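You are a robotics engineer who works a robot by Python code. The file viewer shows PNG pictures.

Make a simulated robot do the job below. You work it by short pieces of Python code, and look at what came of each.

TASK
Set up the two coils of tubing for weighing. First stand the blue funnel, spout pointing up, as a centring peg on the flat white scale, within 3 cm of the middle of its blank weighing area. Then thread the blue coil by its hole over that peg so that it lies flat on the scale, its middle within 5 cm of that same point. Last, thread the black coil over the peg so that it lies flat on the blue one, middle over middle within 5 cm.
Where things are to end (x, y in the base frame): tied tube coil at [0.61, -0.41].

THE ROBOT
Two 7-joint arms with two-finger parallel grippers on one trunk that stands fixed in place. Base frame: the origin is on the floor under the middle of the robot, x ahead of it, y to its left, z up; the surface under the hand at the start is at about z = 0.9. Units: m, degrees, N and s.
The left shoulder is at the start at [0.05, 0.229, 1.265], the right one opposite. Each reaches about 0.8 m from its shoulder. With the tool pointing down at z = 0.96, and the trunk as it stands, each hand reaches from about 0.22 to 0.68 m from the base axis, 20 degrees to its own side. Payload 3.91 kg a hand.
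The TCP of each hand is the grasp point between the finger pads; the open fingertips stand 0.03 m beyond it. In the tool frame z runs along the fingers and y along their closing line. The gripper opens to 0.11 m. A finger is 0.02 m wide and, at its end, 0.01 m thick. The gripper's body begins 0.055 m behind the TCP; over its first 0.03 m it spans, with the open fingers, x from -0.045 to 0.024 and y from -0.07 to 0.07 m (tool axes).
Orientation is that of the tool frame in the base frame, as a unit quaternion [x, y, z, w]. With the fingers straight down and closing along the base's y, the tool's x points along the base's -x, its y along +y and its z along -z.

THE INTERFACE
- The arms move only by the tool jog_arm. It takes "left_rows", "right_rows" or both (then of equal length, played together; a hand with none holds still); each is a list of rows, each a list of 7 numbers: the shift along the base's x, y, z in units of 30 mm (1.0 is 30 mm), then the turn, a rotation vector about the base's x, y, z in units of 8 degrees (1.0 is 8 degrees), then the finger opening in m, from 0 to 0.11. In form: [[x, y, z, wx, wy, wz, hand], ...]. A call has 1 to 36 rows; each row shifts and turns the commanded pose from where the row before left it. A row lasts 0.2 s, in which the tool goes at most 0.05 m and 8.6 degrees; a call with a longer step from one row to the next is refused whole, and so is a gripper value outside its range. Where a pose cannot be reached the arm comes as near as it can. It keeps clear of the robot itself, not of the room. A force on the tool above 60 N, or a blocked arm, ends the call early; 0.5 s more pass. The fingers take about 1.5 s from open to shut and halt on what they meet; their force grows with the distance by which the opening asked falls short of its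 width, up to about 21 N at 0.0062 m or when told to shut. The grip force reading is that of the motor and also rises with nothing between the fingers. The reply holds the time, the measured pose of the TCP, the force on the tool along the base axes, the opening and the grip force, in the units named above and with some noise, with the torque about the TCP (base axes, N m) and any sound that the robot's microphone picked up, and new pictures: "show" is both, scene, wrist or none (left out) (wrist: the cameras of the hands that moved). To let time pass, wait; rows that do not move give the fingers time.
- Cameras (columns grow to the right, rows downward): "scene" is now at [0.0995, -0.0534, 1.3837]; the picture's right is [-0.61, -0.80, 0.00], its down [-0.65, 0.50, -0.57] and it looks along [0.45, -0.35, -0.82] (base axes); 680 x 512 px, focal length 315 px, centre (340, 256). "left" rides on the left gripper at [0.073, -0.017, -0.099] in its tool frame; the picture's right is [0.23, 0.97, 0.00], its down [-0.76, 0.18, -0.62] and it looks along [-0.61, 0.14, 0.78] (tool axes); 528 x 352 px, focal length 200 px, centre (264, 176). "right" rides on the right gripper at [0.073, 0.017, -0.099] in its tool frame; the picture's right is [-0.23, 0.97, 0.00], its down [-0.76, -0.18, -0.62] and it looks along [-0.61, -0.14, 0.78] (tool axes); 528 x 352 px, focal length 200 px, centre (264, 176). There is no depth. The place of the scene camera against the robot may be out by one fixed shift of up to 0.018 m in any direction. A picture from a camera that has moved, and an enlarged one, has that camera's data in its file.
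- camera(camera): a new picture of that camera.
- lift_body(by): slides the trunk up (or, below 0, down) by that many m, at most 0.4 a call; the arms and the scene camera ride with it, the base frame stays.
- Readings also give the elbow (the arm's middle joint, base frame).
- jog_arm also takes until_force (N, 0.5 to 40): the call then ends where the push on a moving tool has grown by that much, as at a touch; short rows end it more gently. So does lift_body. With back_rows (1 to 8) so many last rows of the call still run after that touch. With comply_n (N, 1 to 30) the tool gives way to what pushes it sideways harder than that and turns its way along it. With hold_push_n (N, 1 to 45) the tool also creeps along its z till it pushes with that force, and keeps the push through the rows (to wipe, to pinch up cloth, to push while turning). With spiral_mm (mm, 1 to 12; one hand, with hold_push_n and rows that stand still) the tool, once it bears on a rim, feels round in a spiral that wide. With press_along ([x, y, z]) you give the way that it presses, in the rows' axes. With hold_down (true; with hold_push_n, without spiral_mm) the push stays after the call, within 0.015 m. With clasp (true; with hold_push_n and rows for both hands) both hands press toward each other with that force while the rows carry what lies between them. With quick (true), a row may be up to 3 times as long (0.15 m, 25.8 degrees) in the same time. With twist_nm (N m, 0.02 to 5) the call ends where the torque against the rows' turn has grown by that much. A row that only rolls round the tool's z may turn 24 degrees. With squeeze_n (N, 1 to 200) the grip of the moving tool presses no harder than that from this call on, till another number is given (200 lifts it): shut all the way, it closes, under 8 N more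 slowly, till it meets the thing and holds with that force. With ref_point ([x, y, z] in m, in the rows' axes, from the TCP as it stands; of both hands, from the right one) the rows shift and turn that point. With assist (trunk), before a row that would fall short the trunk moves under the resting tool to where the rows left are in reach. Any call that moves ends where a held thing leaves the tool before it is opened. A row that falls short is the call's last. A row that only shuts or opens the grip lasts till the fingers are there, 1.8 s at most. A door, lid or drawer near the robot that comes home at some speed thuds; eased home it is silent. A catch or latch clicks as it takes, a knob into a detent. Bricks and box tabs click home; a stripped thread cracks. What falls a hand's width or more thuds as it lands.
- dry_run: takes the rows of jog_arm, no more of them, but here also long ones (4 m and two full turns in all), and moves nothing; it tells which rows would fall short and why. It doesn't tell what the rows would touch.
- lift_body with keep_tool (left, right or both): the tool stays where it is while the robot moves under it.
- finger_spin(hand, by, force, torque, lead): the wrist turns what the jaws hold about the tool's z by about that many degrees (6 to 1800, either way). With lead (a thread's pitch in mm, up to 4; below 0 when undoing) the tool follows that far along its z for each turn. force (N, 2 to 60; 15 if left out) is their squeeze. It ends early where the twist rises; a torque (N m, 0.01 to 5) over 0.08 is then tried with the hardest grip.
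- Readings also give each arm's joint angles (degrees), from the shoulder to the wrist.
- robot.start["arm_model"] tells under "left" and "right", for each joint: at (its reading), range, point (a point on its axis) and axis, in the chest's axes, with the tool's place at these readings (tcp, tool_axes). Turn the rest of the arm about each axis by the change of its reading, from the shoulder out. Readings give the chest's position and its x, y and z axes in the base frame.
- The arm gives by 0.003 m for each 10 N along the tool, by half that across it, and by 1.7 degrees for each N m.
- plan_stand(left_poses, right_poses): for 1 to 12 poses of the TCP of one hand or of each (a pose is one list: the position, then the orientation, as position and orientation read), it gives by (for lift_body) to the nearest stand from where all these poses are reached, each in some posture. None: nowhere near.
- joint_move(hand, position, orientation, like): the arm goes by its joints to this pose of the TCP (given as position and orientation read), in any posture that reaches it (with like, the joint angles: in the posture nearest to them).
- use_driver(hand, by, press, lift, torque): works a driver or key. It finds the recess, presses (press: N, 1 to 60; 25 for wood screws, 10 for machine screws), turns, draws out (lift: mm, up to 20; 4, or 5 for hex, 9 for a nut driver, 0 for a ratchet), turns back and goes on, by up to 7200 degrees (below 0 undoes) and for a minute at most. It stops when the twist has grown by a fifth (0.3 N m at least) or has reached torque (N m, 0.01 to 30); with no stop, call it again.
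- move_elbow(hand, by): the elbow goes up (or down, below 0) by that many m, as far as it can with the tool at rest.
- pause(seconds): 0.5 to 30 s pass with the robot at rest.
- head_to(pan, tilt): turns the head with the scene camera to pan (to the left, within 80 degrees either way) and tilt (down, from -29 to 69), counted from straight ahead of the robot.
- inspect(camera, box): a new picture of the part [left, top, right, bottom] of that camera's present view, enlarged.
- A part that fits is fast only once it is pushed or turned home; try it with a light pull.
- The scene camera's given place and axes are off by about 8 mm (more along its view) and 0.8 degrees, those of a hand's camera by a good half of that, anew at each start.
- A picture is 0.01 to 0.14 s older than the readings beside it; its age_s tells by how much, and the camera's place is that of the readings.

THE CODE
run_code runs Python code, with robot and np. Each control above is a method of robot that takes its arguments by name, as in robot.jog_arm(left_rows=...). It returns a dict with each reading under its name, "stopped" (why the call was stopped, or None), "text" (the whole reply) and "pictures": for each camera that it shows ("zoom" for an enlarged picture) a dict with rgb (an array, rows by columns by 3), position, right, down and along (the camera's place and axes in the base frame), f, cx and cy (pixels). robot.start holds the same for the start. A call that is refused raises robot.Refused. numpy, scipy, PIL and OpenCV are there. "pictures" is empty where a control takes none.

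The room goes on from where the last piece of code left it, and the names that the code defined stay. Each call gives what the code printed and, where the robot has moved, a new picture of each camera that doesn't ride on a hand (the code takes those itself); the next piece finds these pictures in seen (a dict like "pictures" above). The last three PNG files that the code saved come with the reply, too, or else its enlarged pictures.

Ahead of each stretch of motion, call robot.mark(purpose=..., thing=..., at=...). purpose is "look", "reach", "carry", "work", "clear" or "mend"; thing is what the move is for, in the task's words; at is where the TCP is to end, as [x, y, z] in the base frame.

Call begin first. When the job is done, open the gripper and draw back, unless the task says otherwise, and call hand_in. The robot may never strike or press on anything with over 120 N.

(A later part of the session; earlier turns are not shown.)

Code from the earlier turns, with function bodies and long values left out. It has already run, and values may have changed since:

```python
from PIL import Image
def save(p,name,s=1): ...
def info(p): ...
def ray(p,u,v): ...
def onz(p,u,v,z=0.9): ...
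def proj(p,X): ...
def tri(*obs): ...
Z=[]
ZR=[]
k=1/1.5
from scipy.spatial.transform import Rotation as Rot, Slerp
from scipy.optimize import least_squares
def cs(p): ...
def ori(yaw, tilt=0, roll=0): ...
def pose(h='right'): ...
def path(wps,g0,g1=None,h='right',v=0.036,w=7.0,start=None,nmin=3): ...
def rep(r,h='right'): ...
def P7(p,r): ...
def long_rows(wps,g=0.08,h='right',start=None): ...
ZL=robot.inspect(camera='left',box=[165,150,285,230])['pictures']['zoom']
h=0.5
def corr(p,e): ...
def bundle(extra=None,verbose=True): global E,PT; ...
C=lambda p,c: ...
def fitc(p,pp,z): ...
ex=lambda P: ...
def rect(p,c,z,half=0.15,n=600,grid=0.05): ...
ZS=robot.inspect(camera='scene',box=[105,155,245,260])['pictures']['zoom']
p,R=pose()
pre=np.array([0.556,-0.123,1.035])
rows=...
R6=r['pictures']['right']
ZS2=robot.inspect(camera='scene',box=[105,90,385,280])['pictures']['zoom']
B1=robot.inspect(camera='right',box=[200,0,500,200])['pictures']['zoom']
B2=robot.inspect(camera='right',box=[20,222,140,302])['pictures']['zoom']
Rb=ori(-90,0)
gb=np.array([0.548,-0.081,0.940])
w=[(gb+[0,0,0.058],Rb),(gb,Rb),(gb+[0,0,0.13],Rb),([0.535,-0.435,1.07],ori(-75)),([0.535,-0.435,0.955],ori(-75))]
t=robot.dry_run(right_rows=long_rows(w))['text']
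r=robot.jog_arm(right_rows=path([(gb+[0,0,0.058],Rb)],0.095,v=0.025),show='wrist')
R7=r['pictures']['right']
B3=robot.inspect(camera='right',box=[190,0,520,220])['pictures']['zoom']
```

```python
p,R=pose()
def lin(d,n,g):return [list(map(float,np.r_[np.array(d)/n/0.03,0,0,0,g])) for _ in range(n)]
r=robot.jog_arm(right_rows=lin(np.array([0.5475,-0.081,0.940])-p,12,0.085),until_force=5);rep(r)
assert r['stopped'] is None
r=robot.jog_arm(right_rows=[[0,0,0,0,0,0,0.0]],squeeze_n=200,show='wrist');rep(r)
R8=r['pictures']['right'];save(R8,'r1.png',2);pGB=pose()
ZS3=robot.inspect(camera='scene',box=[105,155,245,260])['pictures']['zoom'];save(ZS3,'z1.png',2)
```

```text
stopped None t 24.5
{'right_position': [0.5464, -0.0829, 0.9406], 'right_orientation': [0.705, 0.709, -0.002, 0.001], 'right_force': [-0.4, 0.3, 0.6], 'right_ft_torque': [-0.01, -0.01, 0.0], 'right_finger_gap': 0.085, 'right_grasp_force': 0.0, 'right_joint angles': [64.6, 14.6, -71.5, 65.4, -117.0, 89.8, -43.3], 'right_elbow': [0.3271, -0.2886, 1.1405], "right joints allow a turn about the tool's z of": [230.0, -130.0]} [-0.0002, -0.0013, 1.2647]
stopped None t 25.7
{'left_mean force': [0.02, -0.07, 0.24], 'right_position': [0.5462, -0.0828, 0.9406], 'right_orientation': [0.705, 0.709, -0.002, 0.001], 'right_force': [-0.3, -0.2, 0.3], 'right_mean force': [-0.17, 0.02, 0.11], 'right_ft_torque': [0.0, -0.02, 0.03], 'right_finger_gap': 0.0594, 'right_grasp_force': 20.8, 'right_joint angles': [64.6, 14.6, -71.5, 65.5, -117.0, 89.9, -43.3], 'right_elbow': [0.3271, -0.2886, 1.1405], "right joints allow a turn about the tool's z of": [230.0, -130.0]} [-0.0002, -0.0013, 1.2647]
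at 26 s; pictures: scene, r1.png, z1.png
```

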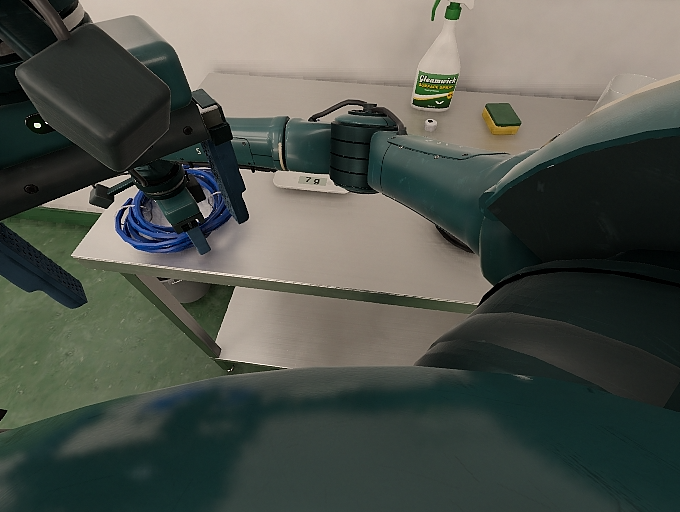

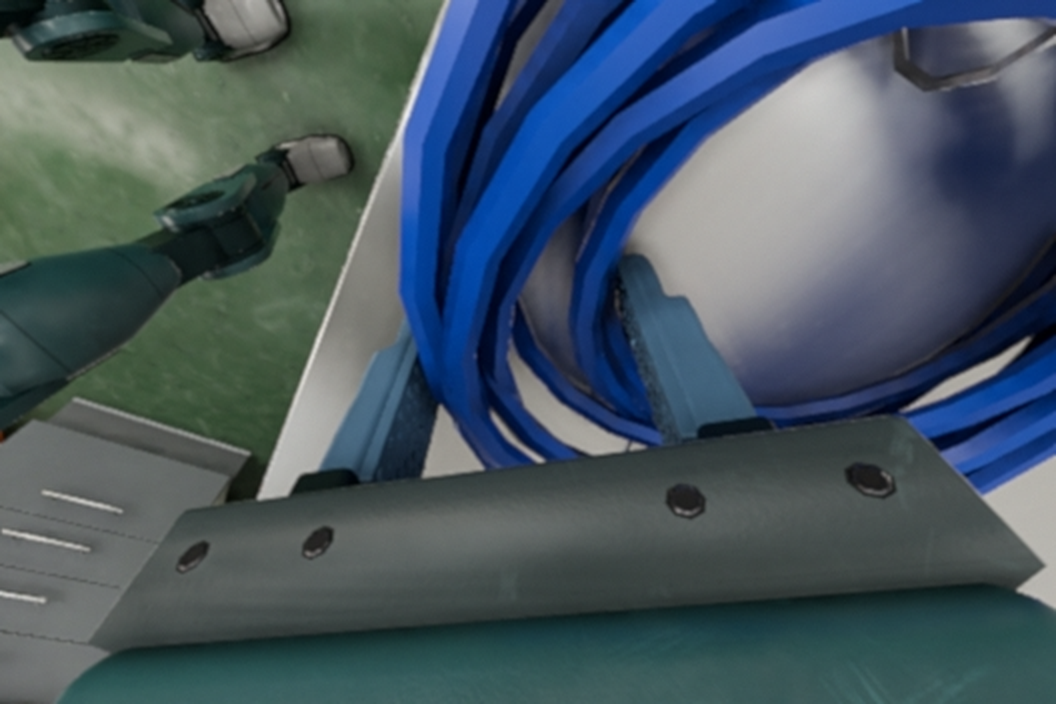

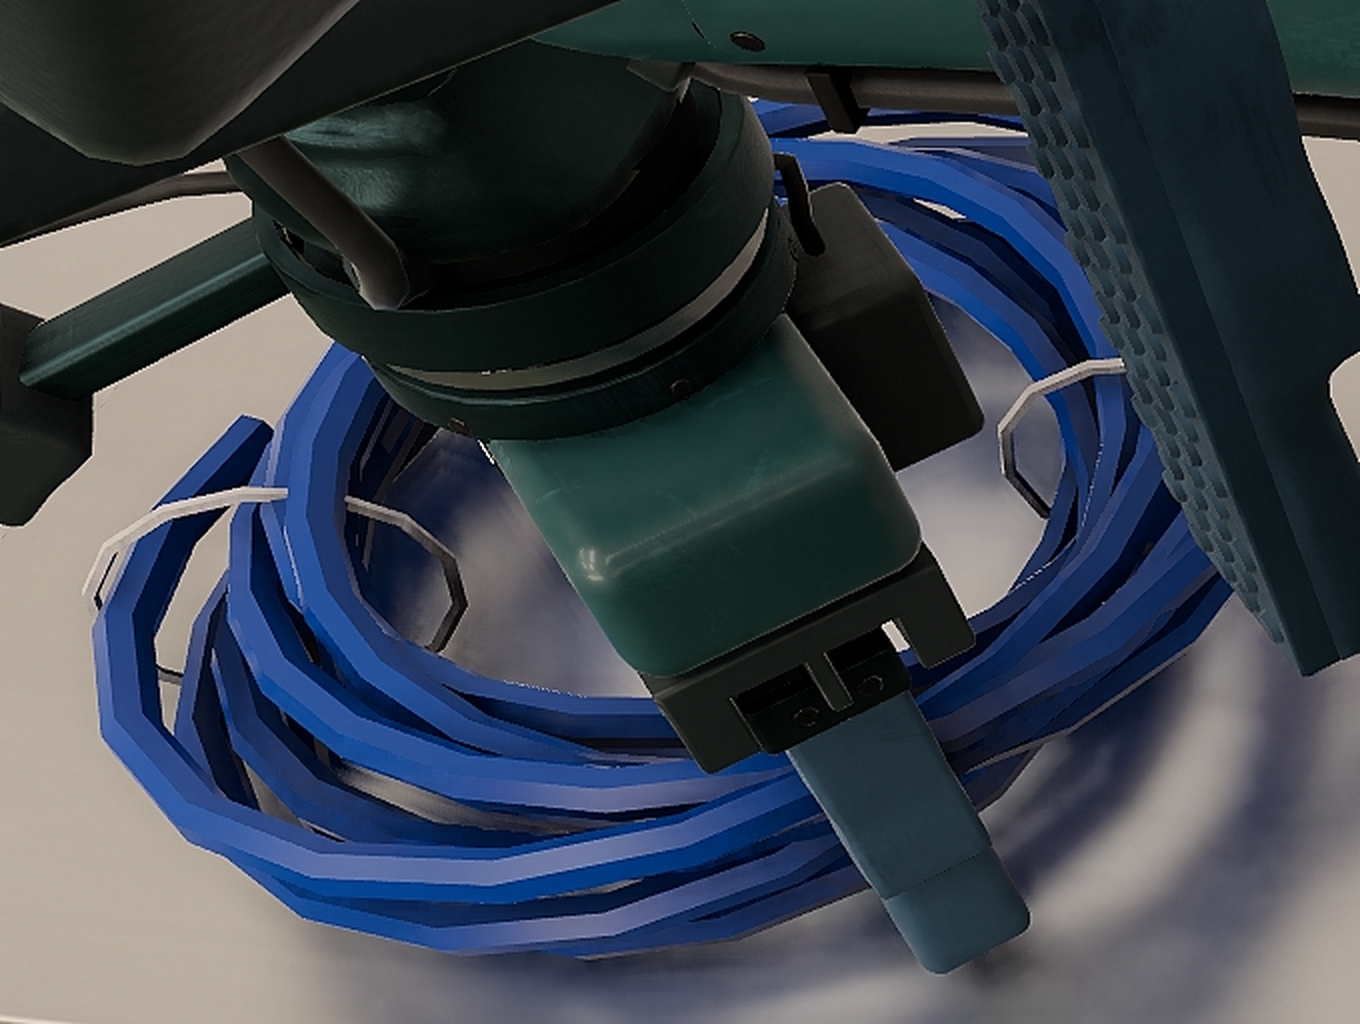

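```python
robot.mark(purpose='carry',thing='blue coil',at=[0.537,-0.43,0.958])
p,R=pose()
r=robot.jog_arm(right_rows=path([(p+[0,0,0.06],R)],0.0,v=0.016),show='wrist');rep(r)
R9=r['pictures']['right'];save(R9,'r1.png',2)
z=robot.inspect(camera='scene',box=[85,120,265,255])['pictures']['zoom'];save(z,'z1.png',1.5)
```

```text
stopped None t 27.2
{'right_position': [0.546, -0.0802, 0.9993], 'right_orientation': [0.706, 0.708, 0.0, 0.001], 'right_force': [1.4, -0.4, -1.7], 'right_ft_torque': [0.0, 0.13, 0.02], 'right_finger_gap': 0.0594, 'right_grasp_force': 20.6, 'right_joint angles': [68.6, 15.5, -67.9, 69.9, -115.0, 97.0, -41.4], 'right_elbow': [0.3357, -0.2934, 1.1611], "right joints allow a turn about the tool's z of": [230.0, -130.0]} [0.0, -0.0013, 1.2644]
at 27 s; pictures: scene, r1.png, z1.png
```

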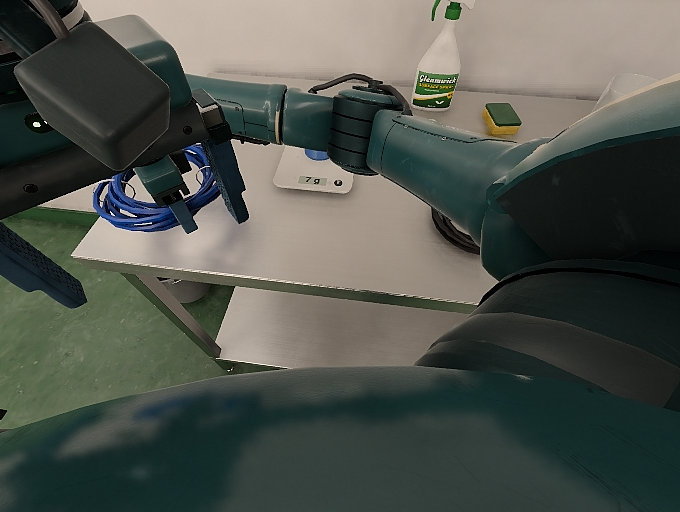

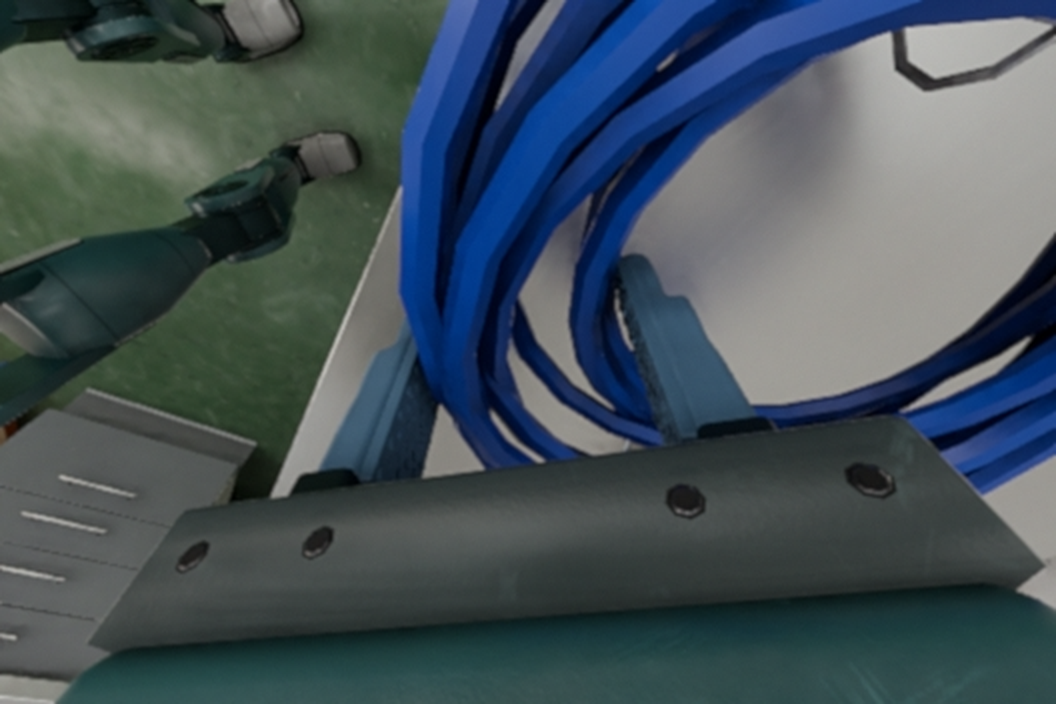

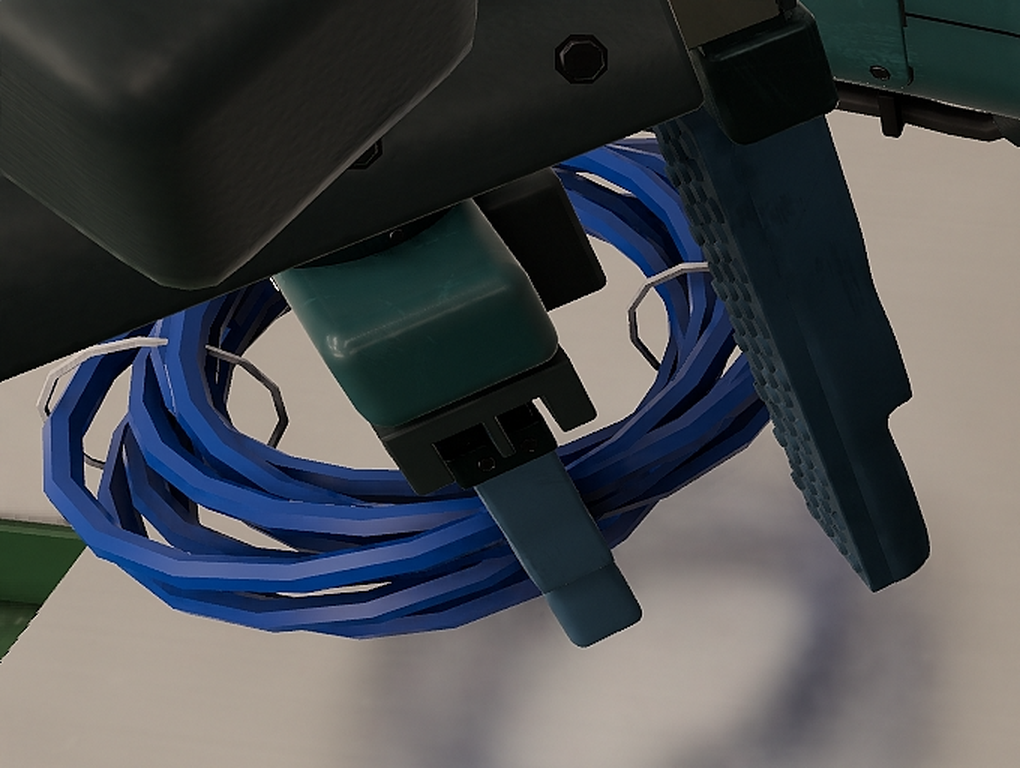

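```python
FUN=onz(C(ZS2,'s'),1037*h,198*h,0.9962);print('funnel tip',FUN, fitc(C(ZS2,'s'),np.array([(969,343),(985,377),(1015,391),(1050,394),(1095,381),(1119,347)])/2,0.9225))
FUN=np.array([0.6125,-0.412])
p,R=pose()
Rq=ori(-65,0)
pb=np.r_[FUN-Rot.from_euler('z',25,degrees=True).apply([0.087,0.001,0])[:2],0.9576]
rows=path([(p+[0,-0.04,0.055],ori(-87)),(np.array([0.542,-0.22,1.072]),ori(-80)),(np.r_[pb[:2]+[0,0.015],1.066],ori(-66)),(np.r_[pb[:2],1.045],Rq),(np.r_[pb[:2],1.02],Rq)],0.0,v=0.028)
t=robot.dry_run(right_rows=rows)['text'];print(len(rows),t,pb);assert 'every row' in t
robot.mark(purpose='carry',thing='blue coil',at=list(map(float,pb)))
r=robot.jog_arm(right_rows=rows,show='wrist');rep(r)
R10=r['pictures']['right'];save(R10,'r1.png',2)
z=robot.inspect(camera='scene',box=[225,60,415,202])['pictures']['zoom'];save(z,'z1.png',1.5)
print(2*proj(C(R10,'r'),np.r_[FUN,0.9962]))
```

```text
funnel tip [ 0.6145 -0.4133  0.9962] [ 0.6121 -0.4111  0.0357]
18 every row is in reach [ 0.5341 -0.4497  0.9576]
stopped None t 31.2
{'right_position': [0.535, -0.4531, 1.0201], 'right_orientation': [0.537, 0.844, 0.001, 0.0], 'right_force': [-0.9, -0.7, -1.0], 'right_ft_torque': [-0.04, 0.11, -0.02], 'right_finger_gap': 0.0594, 'right_grasp_force': 20.4, 'right_joint angles': [70.0, 55.0, -66.4, 65.0, -103.1, 91.4, -107.5], 'right_elbow': [0.2348, -0.4707, 1.2049], "right joints allow a turn about the tool's z of": [280.0, -60.0]} [0.0, -0.0015, 1.2646]
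[809.9171 239.9253]
at 31 s; pictures: scene, r1.png, z1.png
```

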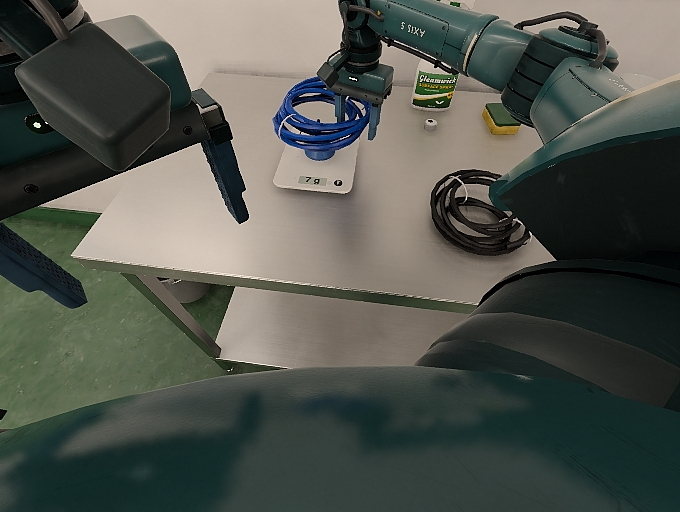

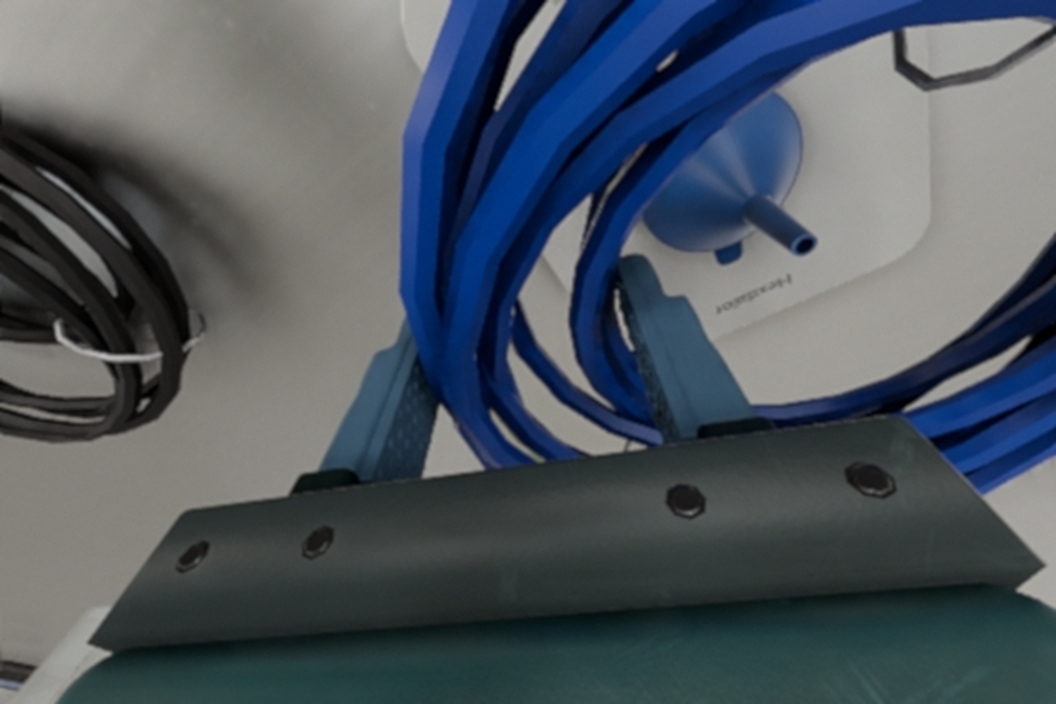

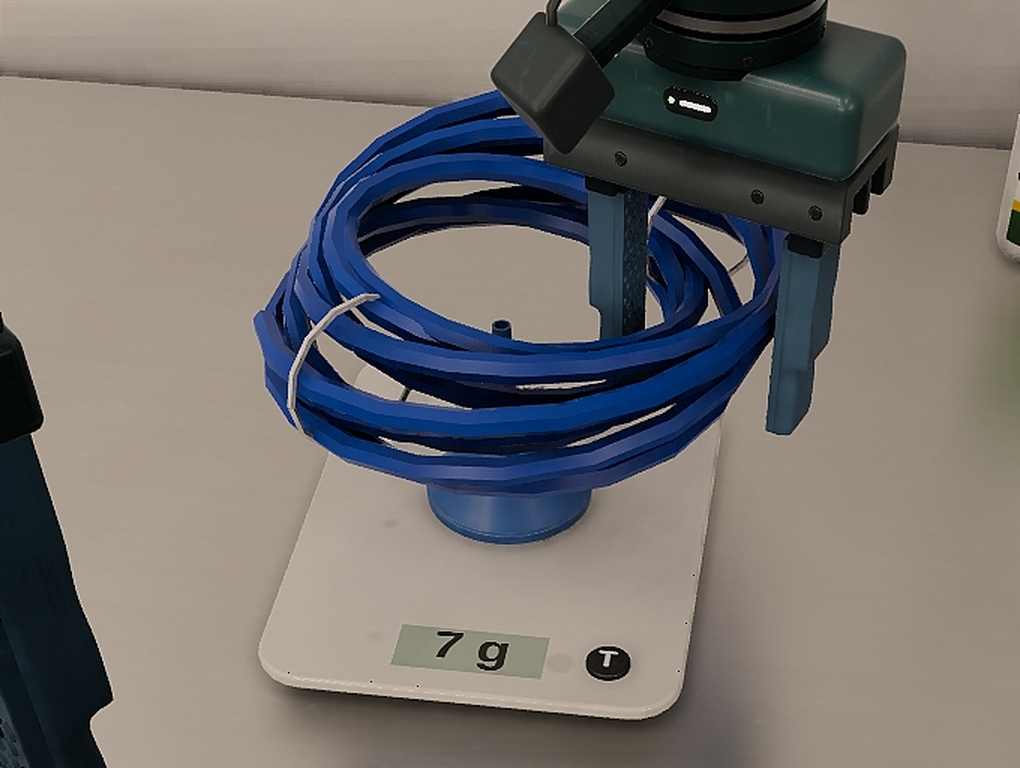

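```python
K1=robot.inspect(camera='scene',box=[415,162,545,262])['pictures']['zoom'];save(K1,'z0.png',2)
K2=robot.inspect(camera='right',box=[0,50,270,230])['pictures']['zoom']
p,R=pose()
r=robot.jog_arm(right_rows=path([(np.r_[0.5338,-0.4505,0.972],R)],0.0,v=0.014));rep(r)
assert r['right_force'][2]<2
p,R=pose()
d=np.r_[np.array([0.5338,-0.450])-p[:2],-0.008]
r=robot.jog_arm(right_rows=lin(d,2,0.0)+lin([0,0,-0.012],6,0.0),until_force=2.5,show='wrist');rep(r)
R11=r['pictures']['right'];save(R11,'r1.png',2)
z=robot.inspect(camera='scene',box=[225,60,415,202])['pictures']['zoom'];save(z,'z1.png',1.5)
```

```text
stopped None t 32.7
{'right_position': [0.5333, -0.449, 0.9729], 'right_orientation': [0.537, 0.844, 0.001, 0.0], 'right_force': [0.5, -0.3, -2.4], 'right_ft_torque': [-0.05, 0.15, 0.03], 'right_finger_gap': 0.0594, 'right_grasp_force': 20.6, 'right_joint angles': [65.4, 53.8, -67.4, 63.5, -103.7, 85.6, -107.6], 'right_elbow': [0.2328, -0.468, 1.1904], "right joints allow a turn about the tool's z of": [280.0, -60.0]} [0.0, -0.0014, 1.2646]
stopped stopped in row 7 (right hand): the force on the tool changed by as much as was asked; the commanded pose now lies on the row's line, as far along as the tool got t 34.6
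{'right_position': [0.5323, -0.4491, 0.9593], 'right_orientation': [0.537, 0.844, 0.002, 0.0], 'right_force': [0.8, 0.0, -1.1], 'right_ft_torque': [-0.01, 0.13, -0.01], 'right_finger_gap': 0.0593, 'right_grasp_force': 20.3, 'right_joint angles': [64.2, 53.2, -67.6, 62.3, -103.8, 84.0, -108.2], 'right_elbow': [0.2358, -0.4647, 1.1852], "right joints allow a turn about the tool's z of": [280.0, -60.0], 'heard': 'click', 'stopped in row 7 (right hand)': "the force on the tool changed by as much as was asked; the commanded pose now lies on the row's line, as far along as the tool got"} [-0.0001, -0.0013, 1.2646]
at 35 s; pictures: scene, z0.png, r1.png, z1.png
```

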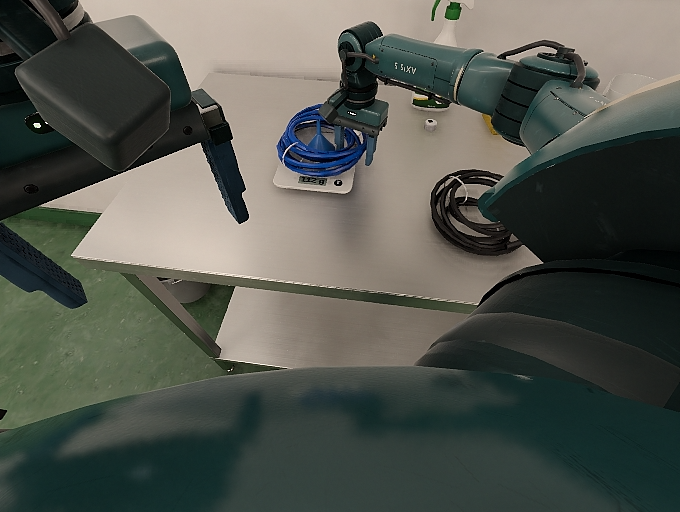

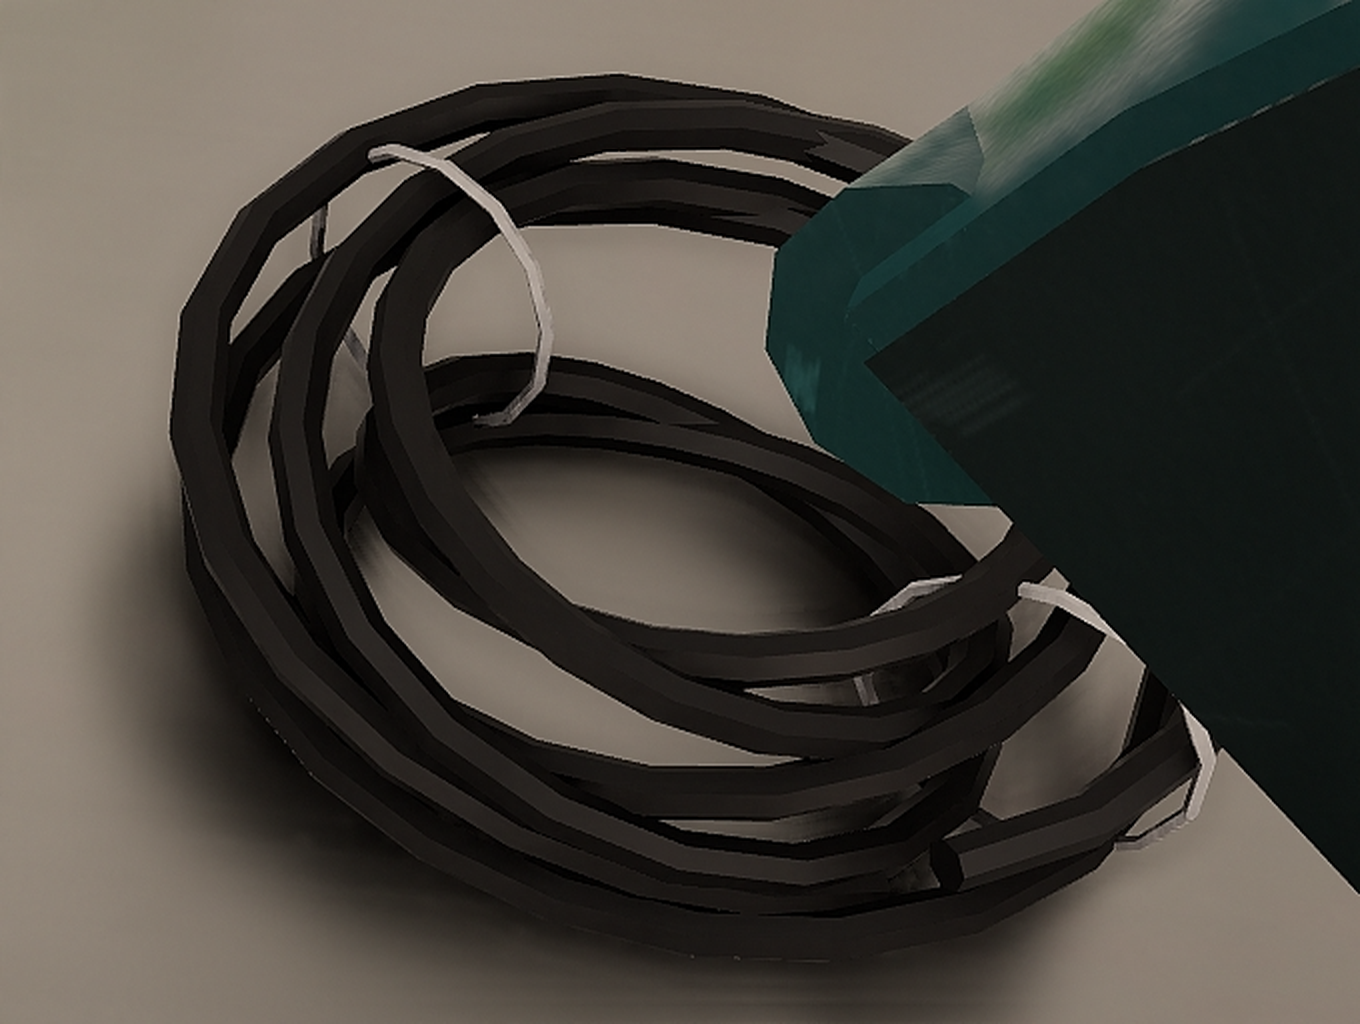

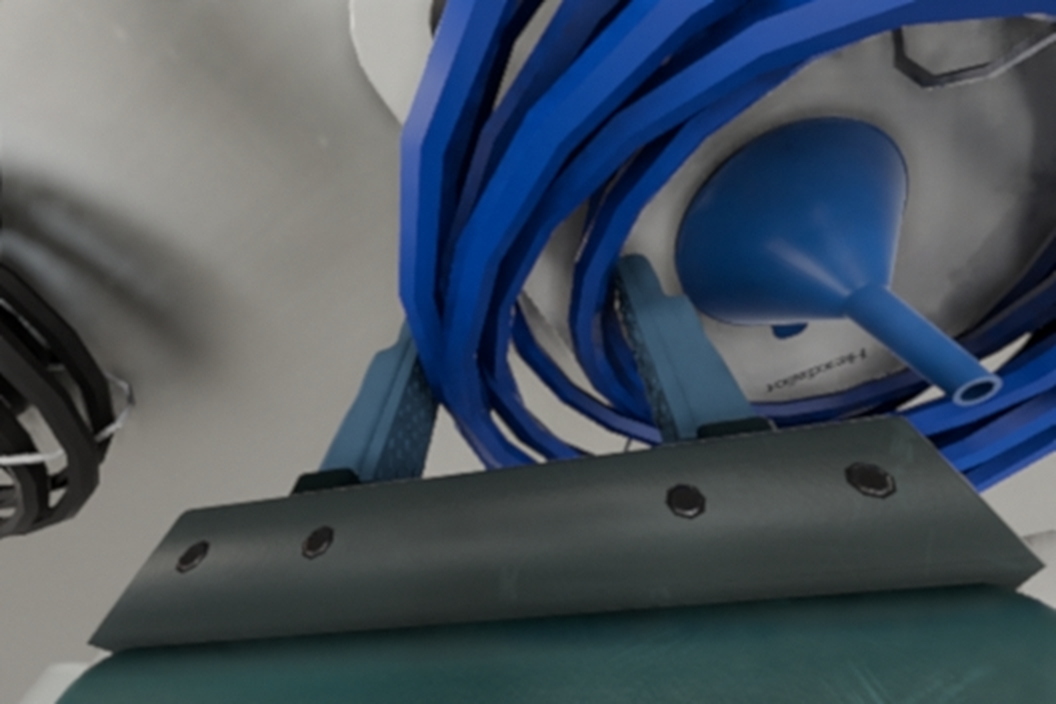

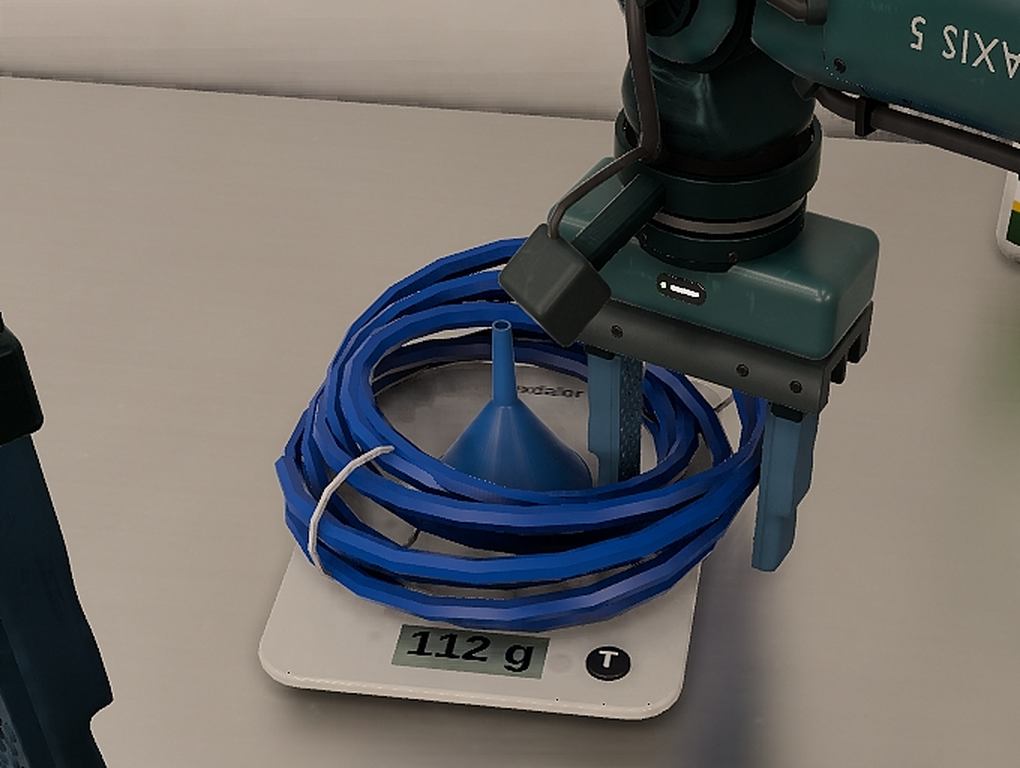

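```python
print(r['text'])
q=robot.inspect(camera='scene',box=[255,105,385,205]);zz=q['pictures']['zoom'];print(q['text'],list(q))
a=Image.fromarray(Z[0]['rgb']).crop((370,340,520,460)).resize((600,480),Image.LANCZOS);b=Image.fromarray(zz['rgb']).crop((370,340,520,460)).resize((600,480),Image.LANCZOS)
Image.fromarray(np.hstack([a,b])).save('z0.png');save(zz,'z1.png',1.5)
zr=robot.inspect(camera='right',box=[160,0,280,80])['pictures']['zoom'];save(zr,'z2.png',1.5)
```

```text
time_s: 34.6
left_position: [0.2857, -0.0503, 1.2158]
left_orientation: [-0.001, 1.0, -0.001, -0.001]
left_force: [1.2, -0.1, 0.6]
left_ft_torque: [0.0, -0.03, 0.03]
left_finger_gap: 0.1101
left_grasp_force: 0.0
left_joint angles: [114.4, 6.9, -84.2, 108.1, -64.3, 90.3, -77.4]
left_elbow: [0.3318, 0.2452, 1.3956]
right_position: [0.5323, -0.4491, 0.9593]
right_orientation: [0.537, 0.844, 0.002, 0.0]
right_force: [0.8, 0.0, -1.1]
right_ft_torque: [-0.01, 0.13, -0.01]
right_finger_gap: 0.0593
right_grasp_force: 20.3
right_joint angles: [64.2, 53.2, -67.6, 62.3, -103.8, 84.0, -108.2]
right_elbow: [0.2358, -0.4647, 1.1852]
right joints allow a turn about the tool's z of: [280.0, -60.0]
trunk travel left (down, up): [-0.485, 0.018]
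chest position: [-0.0001, -0.0013, 1.2646]
chest axes: [[1.0, 0.0, -0.0001], [0.0, 1.0, 0.0], [0.0001, 0.0, 1.0]]
head pan, tilt: [-37.2, 55.2]
heard: click
stopped in row 7 (right hand): the force on the tool changed by as much as was asked; the commanded pose now lies on the row's line, as far along as the tool got
5.12 times; it has an f, cx and cy of its own ['stopped', 'text', '5.12 times; it has an f, cx and cy of its own', 'pictures']
at 35 s; pictures: z0.png, z1.png, z2.png
```

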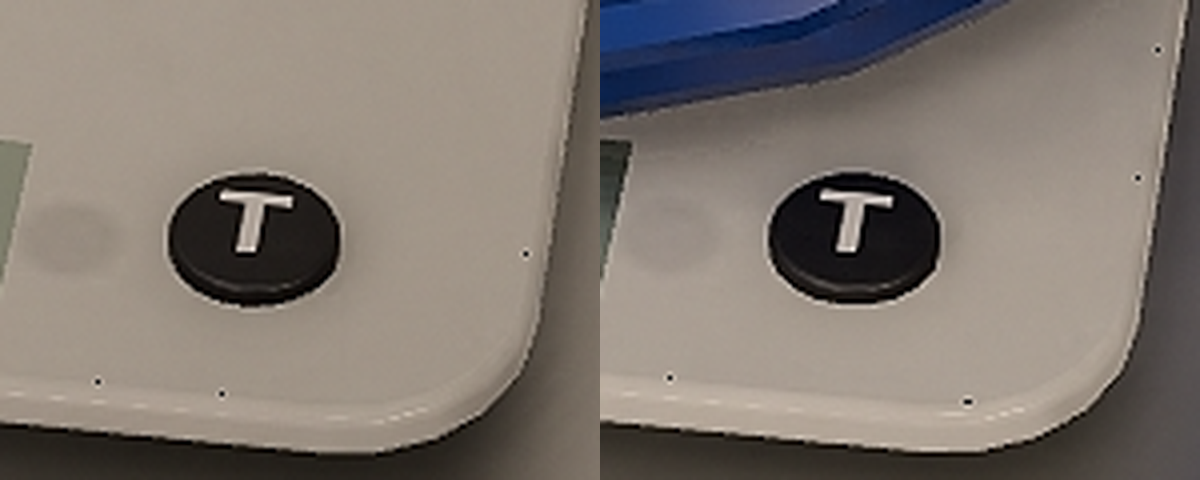

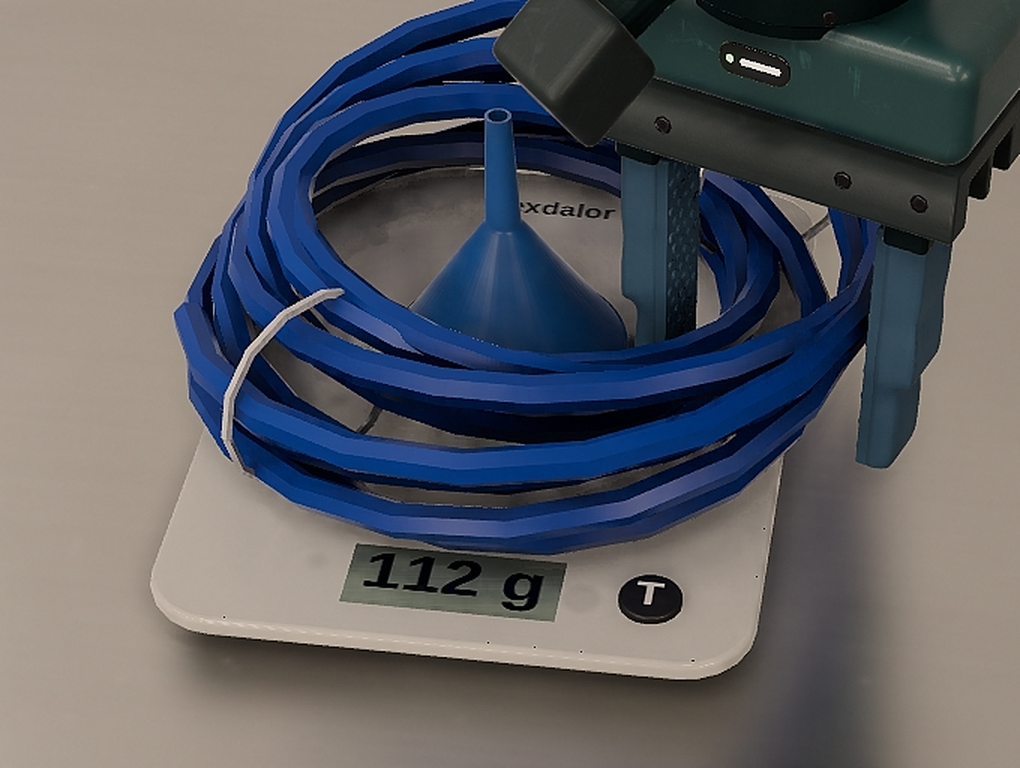

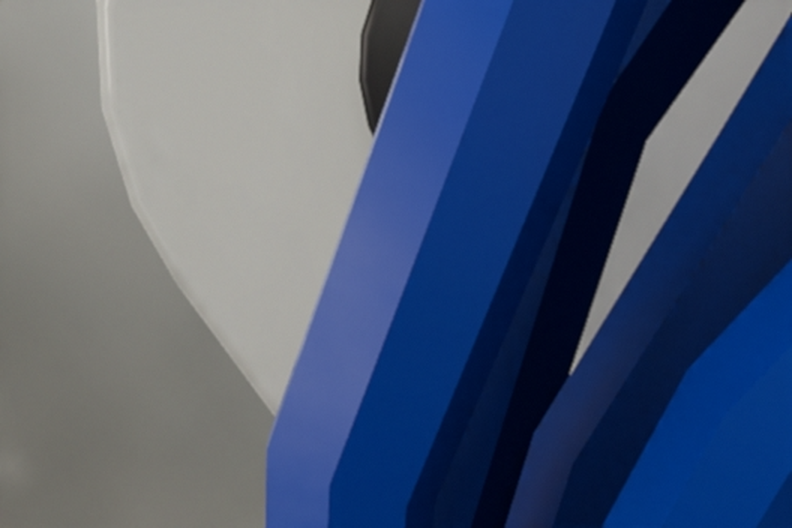

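```python
def gam(p,g=0.55):
    q=dict(p);q['rgb']=(255*(p['rgb']/255.)**g).astype(np.uint8);return q
K3=robot.inspect(camera='right',box=[0,110,240,270])['pictures']['zoom']
print('end',tri((C(K1,'s'),945*h,866*h),(C(ZR[0],'r'),365*k,73*k),(C(B2,'r'),180*h,360*h)))
print('tie1 top out',tri((C(K1,'s'),372*h,156*h),(C(R10,'r'),185*h,348*h)))
cb=(0.27,-0.54)
Image.fromarray(np.vstack([np.hstack([rect(gam(C(pp,c)),cb,z,0.13,460,0.02) for pp,c in((K1,'s'),(ZR[0],'r'),(K2,'r'))]) for z in(0.96,0.935,0.91)])).save('z0.png')
save(gam(K2),'z1.png',2.5);save(gam(ZR[0]),'z2.png',2.5)
```

```text
end (array([ 0.1825, -0.5109,  0.9287]), [np.float64(0.001101857533671437), np.float64(0.0013875242528073903), np.float64(0.0015803261962557182)])
tie1 top out (array([ 0.3591, -0.5596,  0.9368]), [np.float64(0.002916351090069916), np.float64(0.002916351090069829)])
at 35 s; pictures: z0.png, z1.png, z2.png
```

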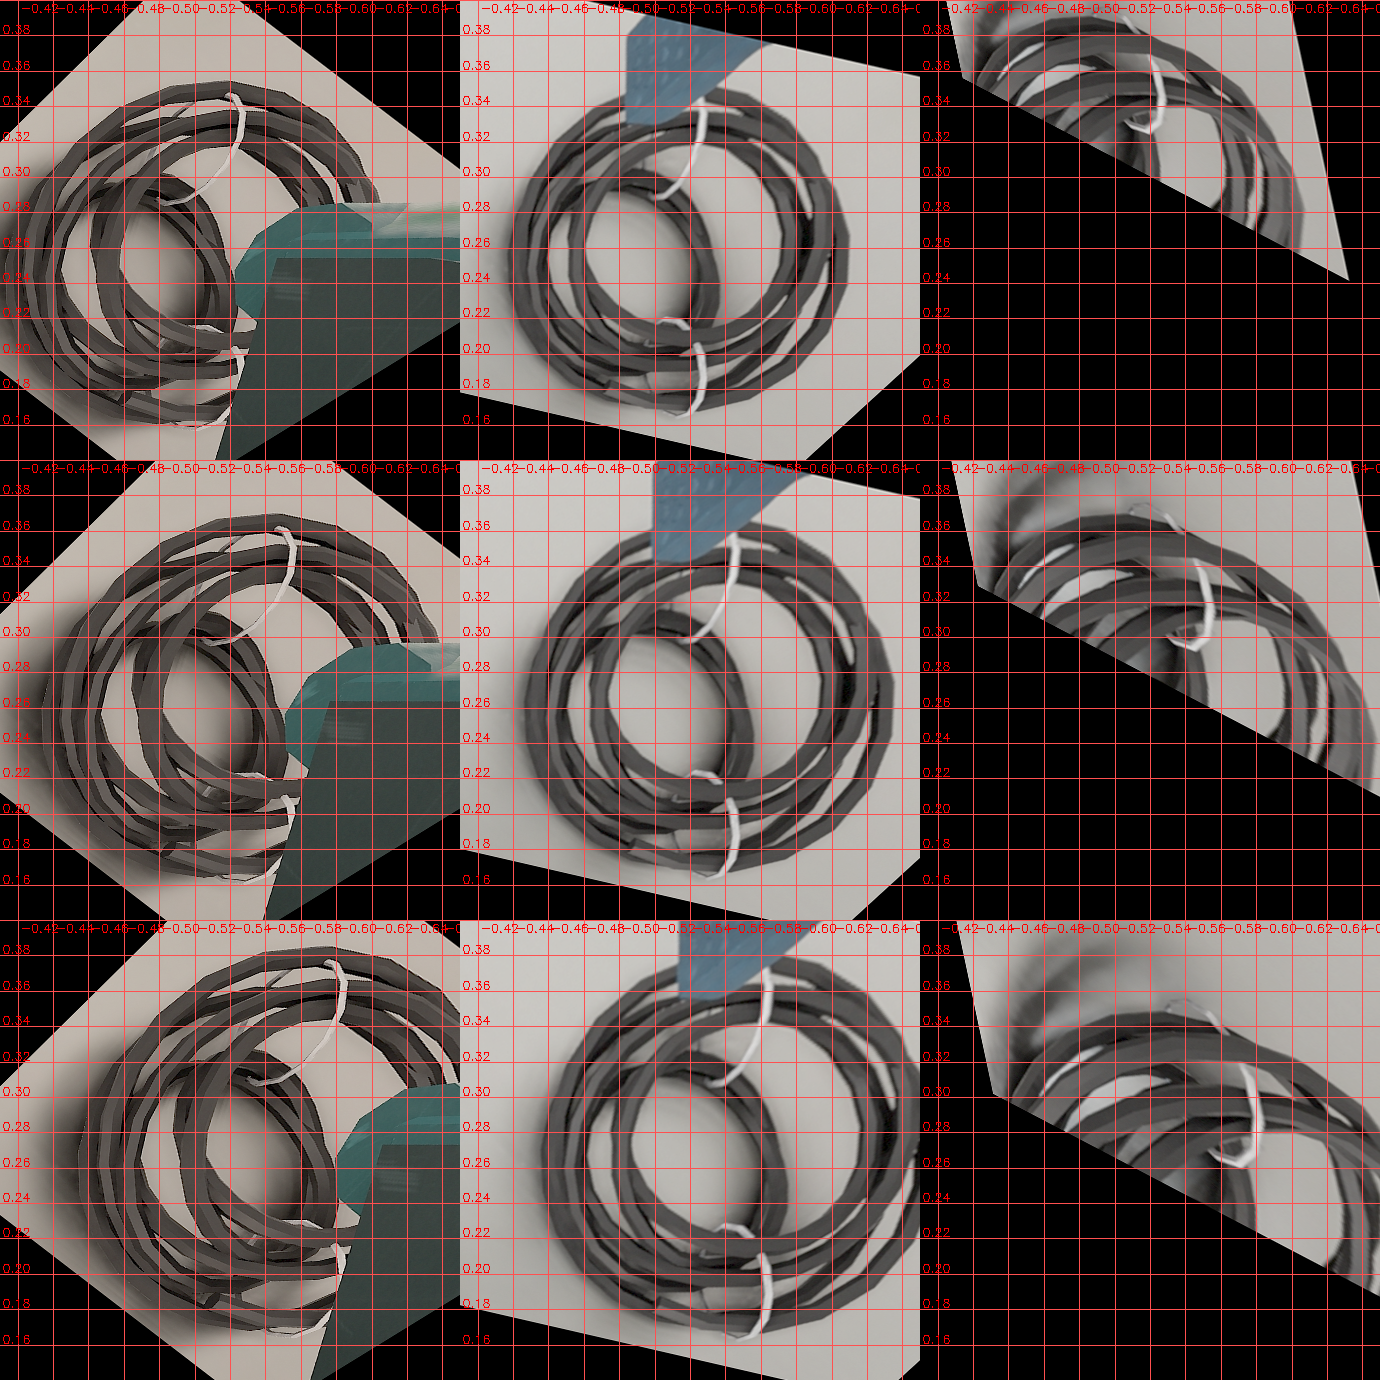

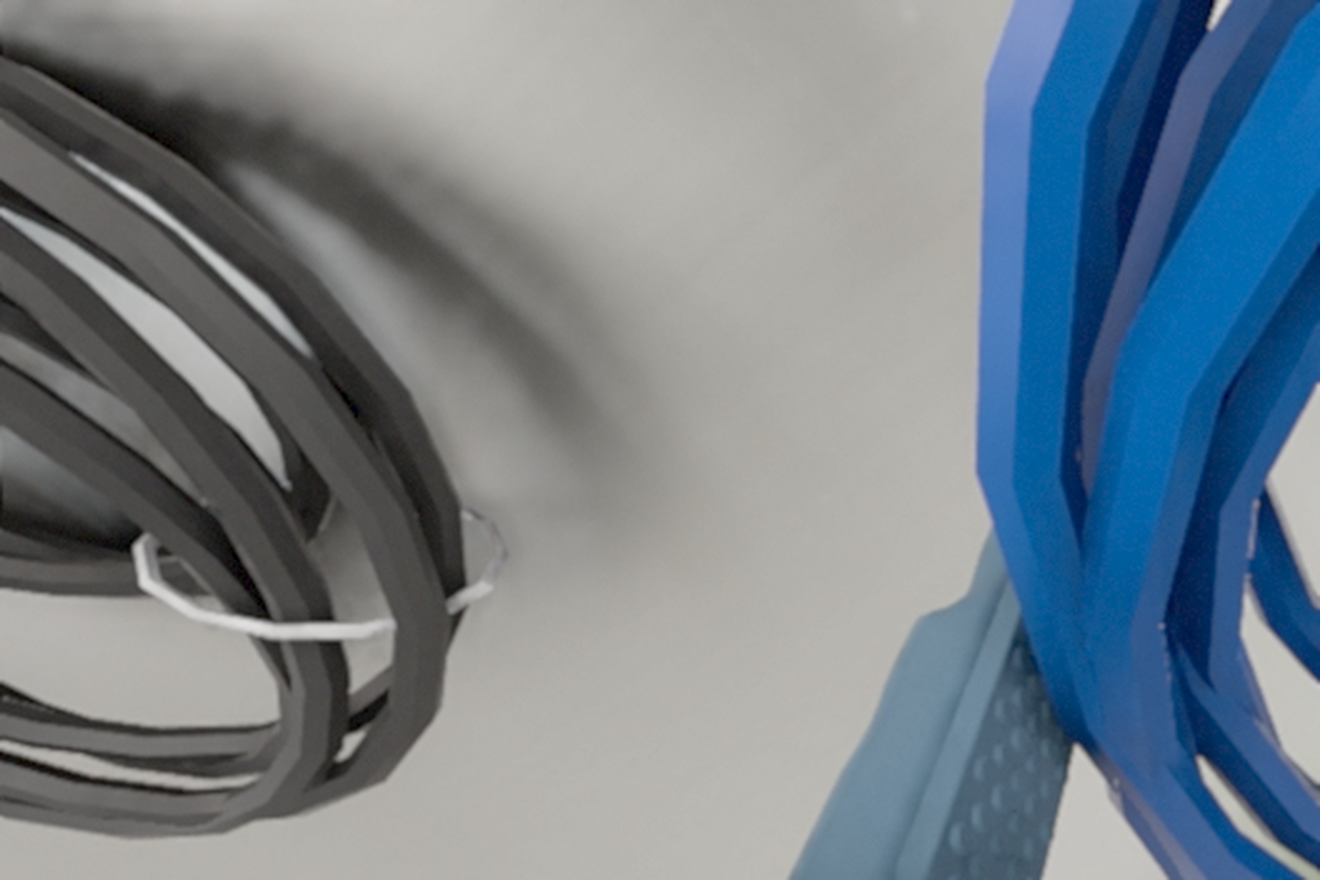

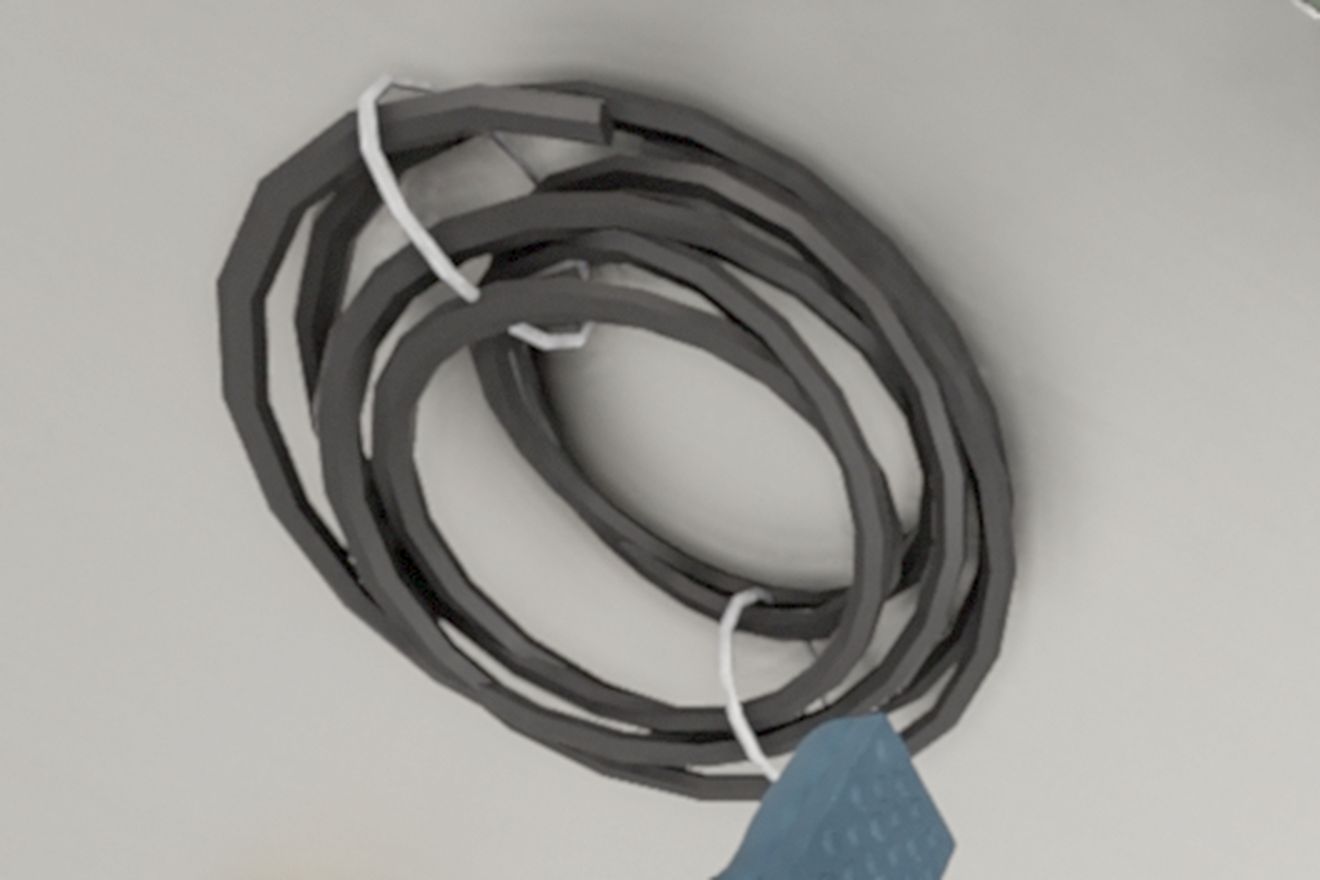

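```python
def tiepts(x,i,n=400):
    t=np.linspace(0,2*np.pi,n);ps=x[2]+(0 if i==0 else np.pi+x[7]);rr=x[3]+x[4]*np.cos(t)
    return np.c_[x[0]+rr*np.cos(ps),x[1]+rr*np.sin(ps),x[6]+x[5]*np.sin(t)]
def pd(uv,pts):
    a=uv[:-1];b=uv[1:]-a;q=pts[:,None]-a[None];t=np.clip((q*b).sum(2)/((b*b).sum(1)+1e-12),0,1);return np.linalg.norm(q-t[...,None]*b,axis=2).min(1)
def fit_ties(D,x0):
    def res(x):
        o=[]
        for p,i,sc,pts in D:
            X=tiepts(x,i,80);dep=(X.mean(0)-p['position'])@p['along'];o+=list(pd(proj(p,X),np.array(pts)/sc)/p['f']*dep*1000)
        return np.r_[o,x[7]*1000]
    s=least_squares(res,x0,x_scale=0.01);print(s.x,np.sqrt(np.mean(s.fun**2)));return s.x
DB=[(C(ZS,'s'),0,2,[(88,598),(105,555),(160,518),(245,497),(288,499),(350,508),(405,522),(450,560),(463,607),(445,650),(172,680)]),
(C(ZS,'s'),1,2,[(1125,371),(1090,371),(1035,393),(1008,432),(1008,478),(1045,517)]),
(C(B1,'r'),0,2.5,[(868,18),(830,105),(845,130),(890,118),(958,70)]),(C(B1,'r'),1,2.5,[(415,560),(440,562),(443,595),(415,650),(370,700),(320,735),(298,742),(276,705),(338,612)]),
(C(R7,'r'),0,2,[(770,40),(772,68),(782,75),(810,62),(833,42)]),(C(R7,'r'),1,2,[(640,322),(653,328),(655,360),(645,395),(628,420),(612,426),(607,367)]),
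(C(ZL,'l'),1,1.5,[(268,245),(266,272),(250,286),(225,289),(190,277),(160,260),(140,235),(128,190),(145,170),(170,166)]),(C(ZL,'l'),0,1.5,[(525,353),(500,362),(491,385),(497,402),(608,405)])]
xb=fit_ties(DB,[0.622,-0.087,1.12,0.085,0.03,0.025,0.928,0])
DK=[(C(K1,'s'),0,2,[(372,156),(385,150),(440,168),(495,210),(533,270),(546,330),(538,385),(508,418),(477,421),(357,350),(318,235)]),
(C(K1,'s'),1,2,[(1020,591),(1060,597),(1110,630),(1190,720),(1208,755),(1193,815),(1150,840),(1120,842),(955,578),(915,587),(878,610),(865,690),(985,815)]),
(C(ZR[0],'r'),0,2.5,[(768,597),(750,594),(733,606),(725,650),(735,710),(755,755),(775,778),(815,648)]),
(C(ZR[0],'r'),1,2.5,[(428,87),(388,79),(367,100),(370,150),(405,215),(450,270),(476,297),(513,328),(545,343),(582,337),(585,265),(515,158)]),
(C(K2,'r'),0,2.5,[(155,538),(142,548),(147,582),(195,615),(275,631),(390,629),(450,605),(487,585),(503,550),(490,522),(465,512)]),
(C(B2,'r'),1,2,[(280,560),(240,567),(190,563),(152,535),(150,495),(160,478),(215,417)])]
xk=fit_ties(DK,[0.262,-0.535,-0.05,0.068,0.033,0.025,0.928,0])
```

```text
[ 0.6194 -0.0862  1.1284  0.0849  0.0324  0.0269  0.9293 -0.0004] 1.5158230726213848
[ 0.2636 -0.5514  0.0048  0.0694  0.0309  0.0267  0.9286  0.0007] 1.9316383856953763
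at 35 s; pictures: none, as the robot has not moved
```

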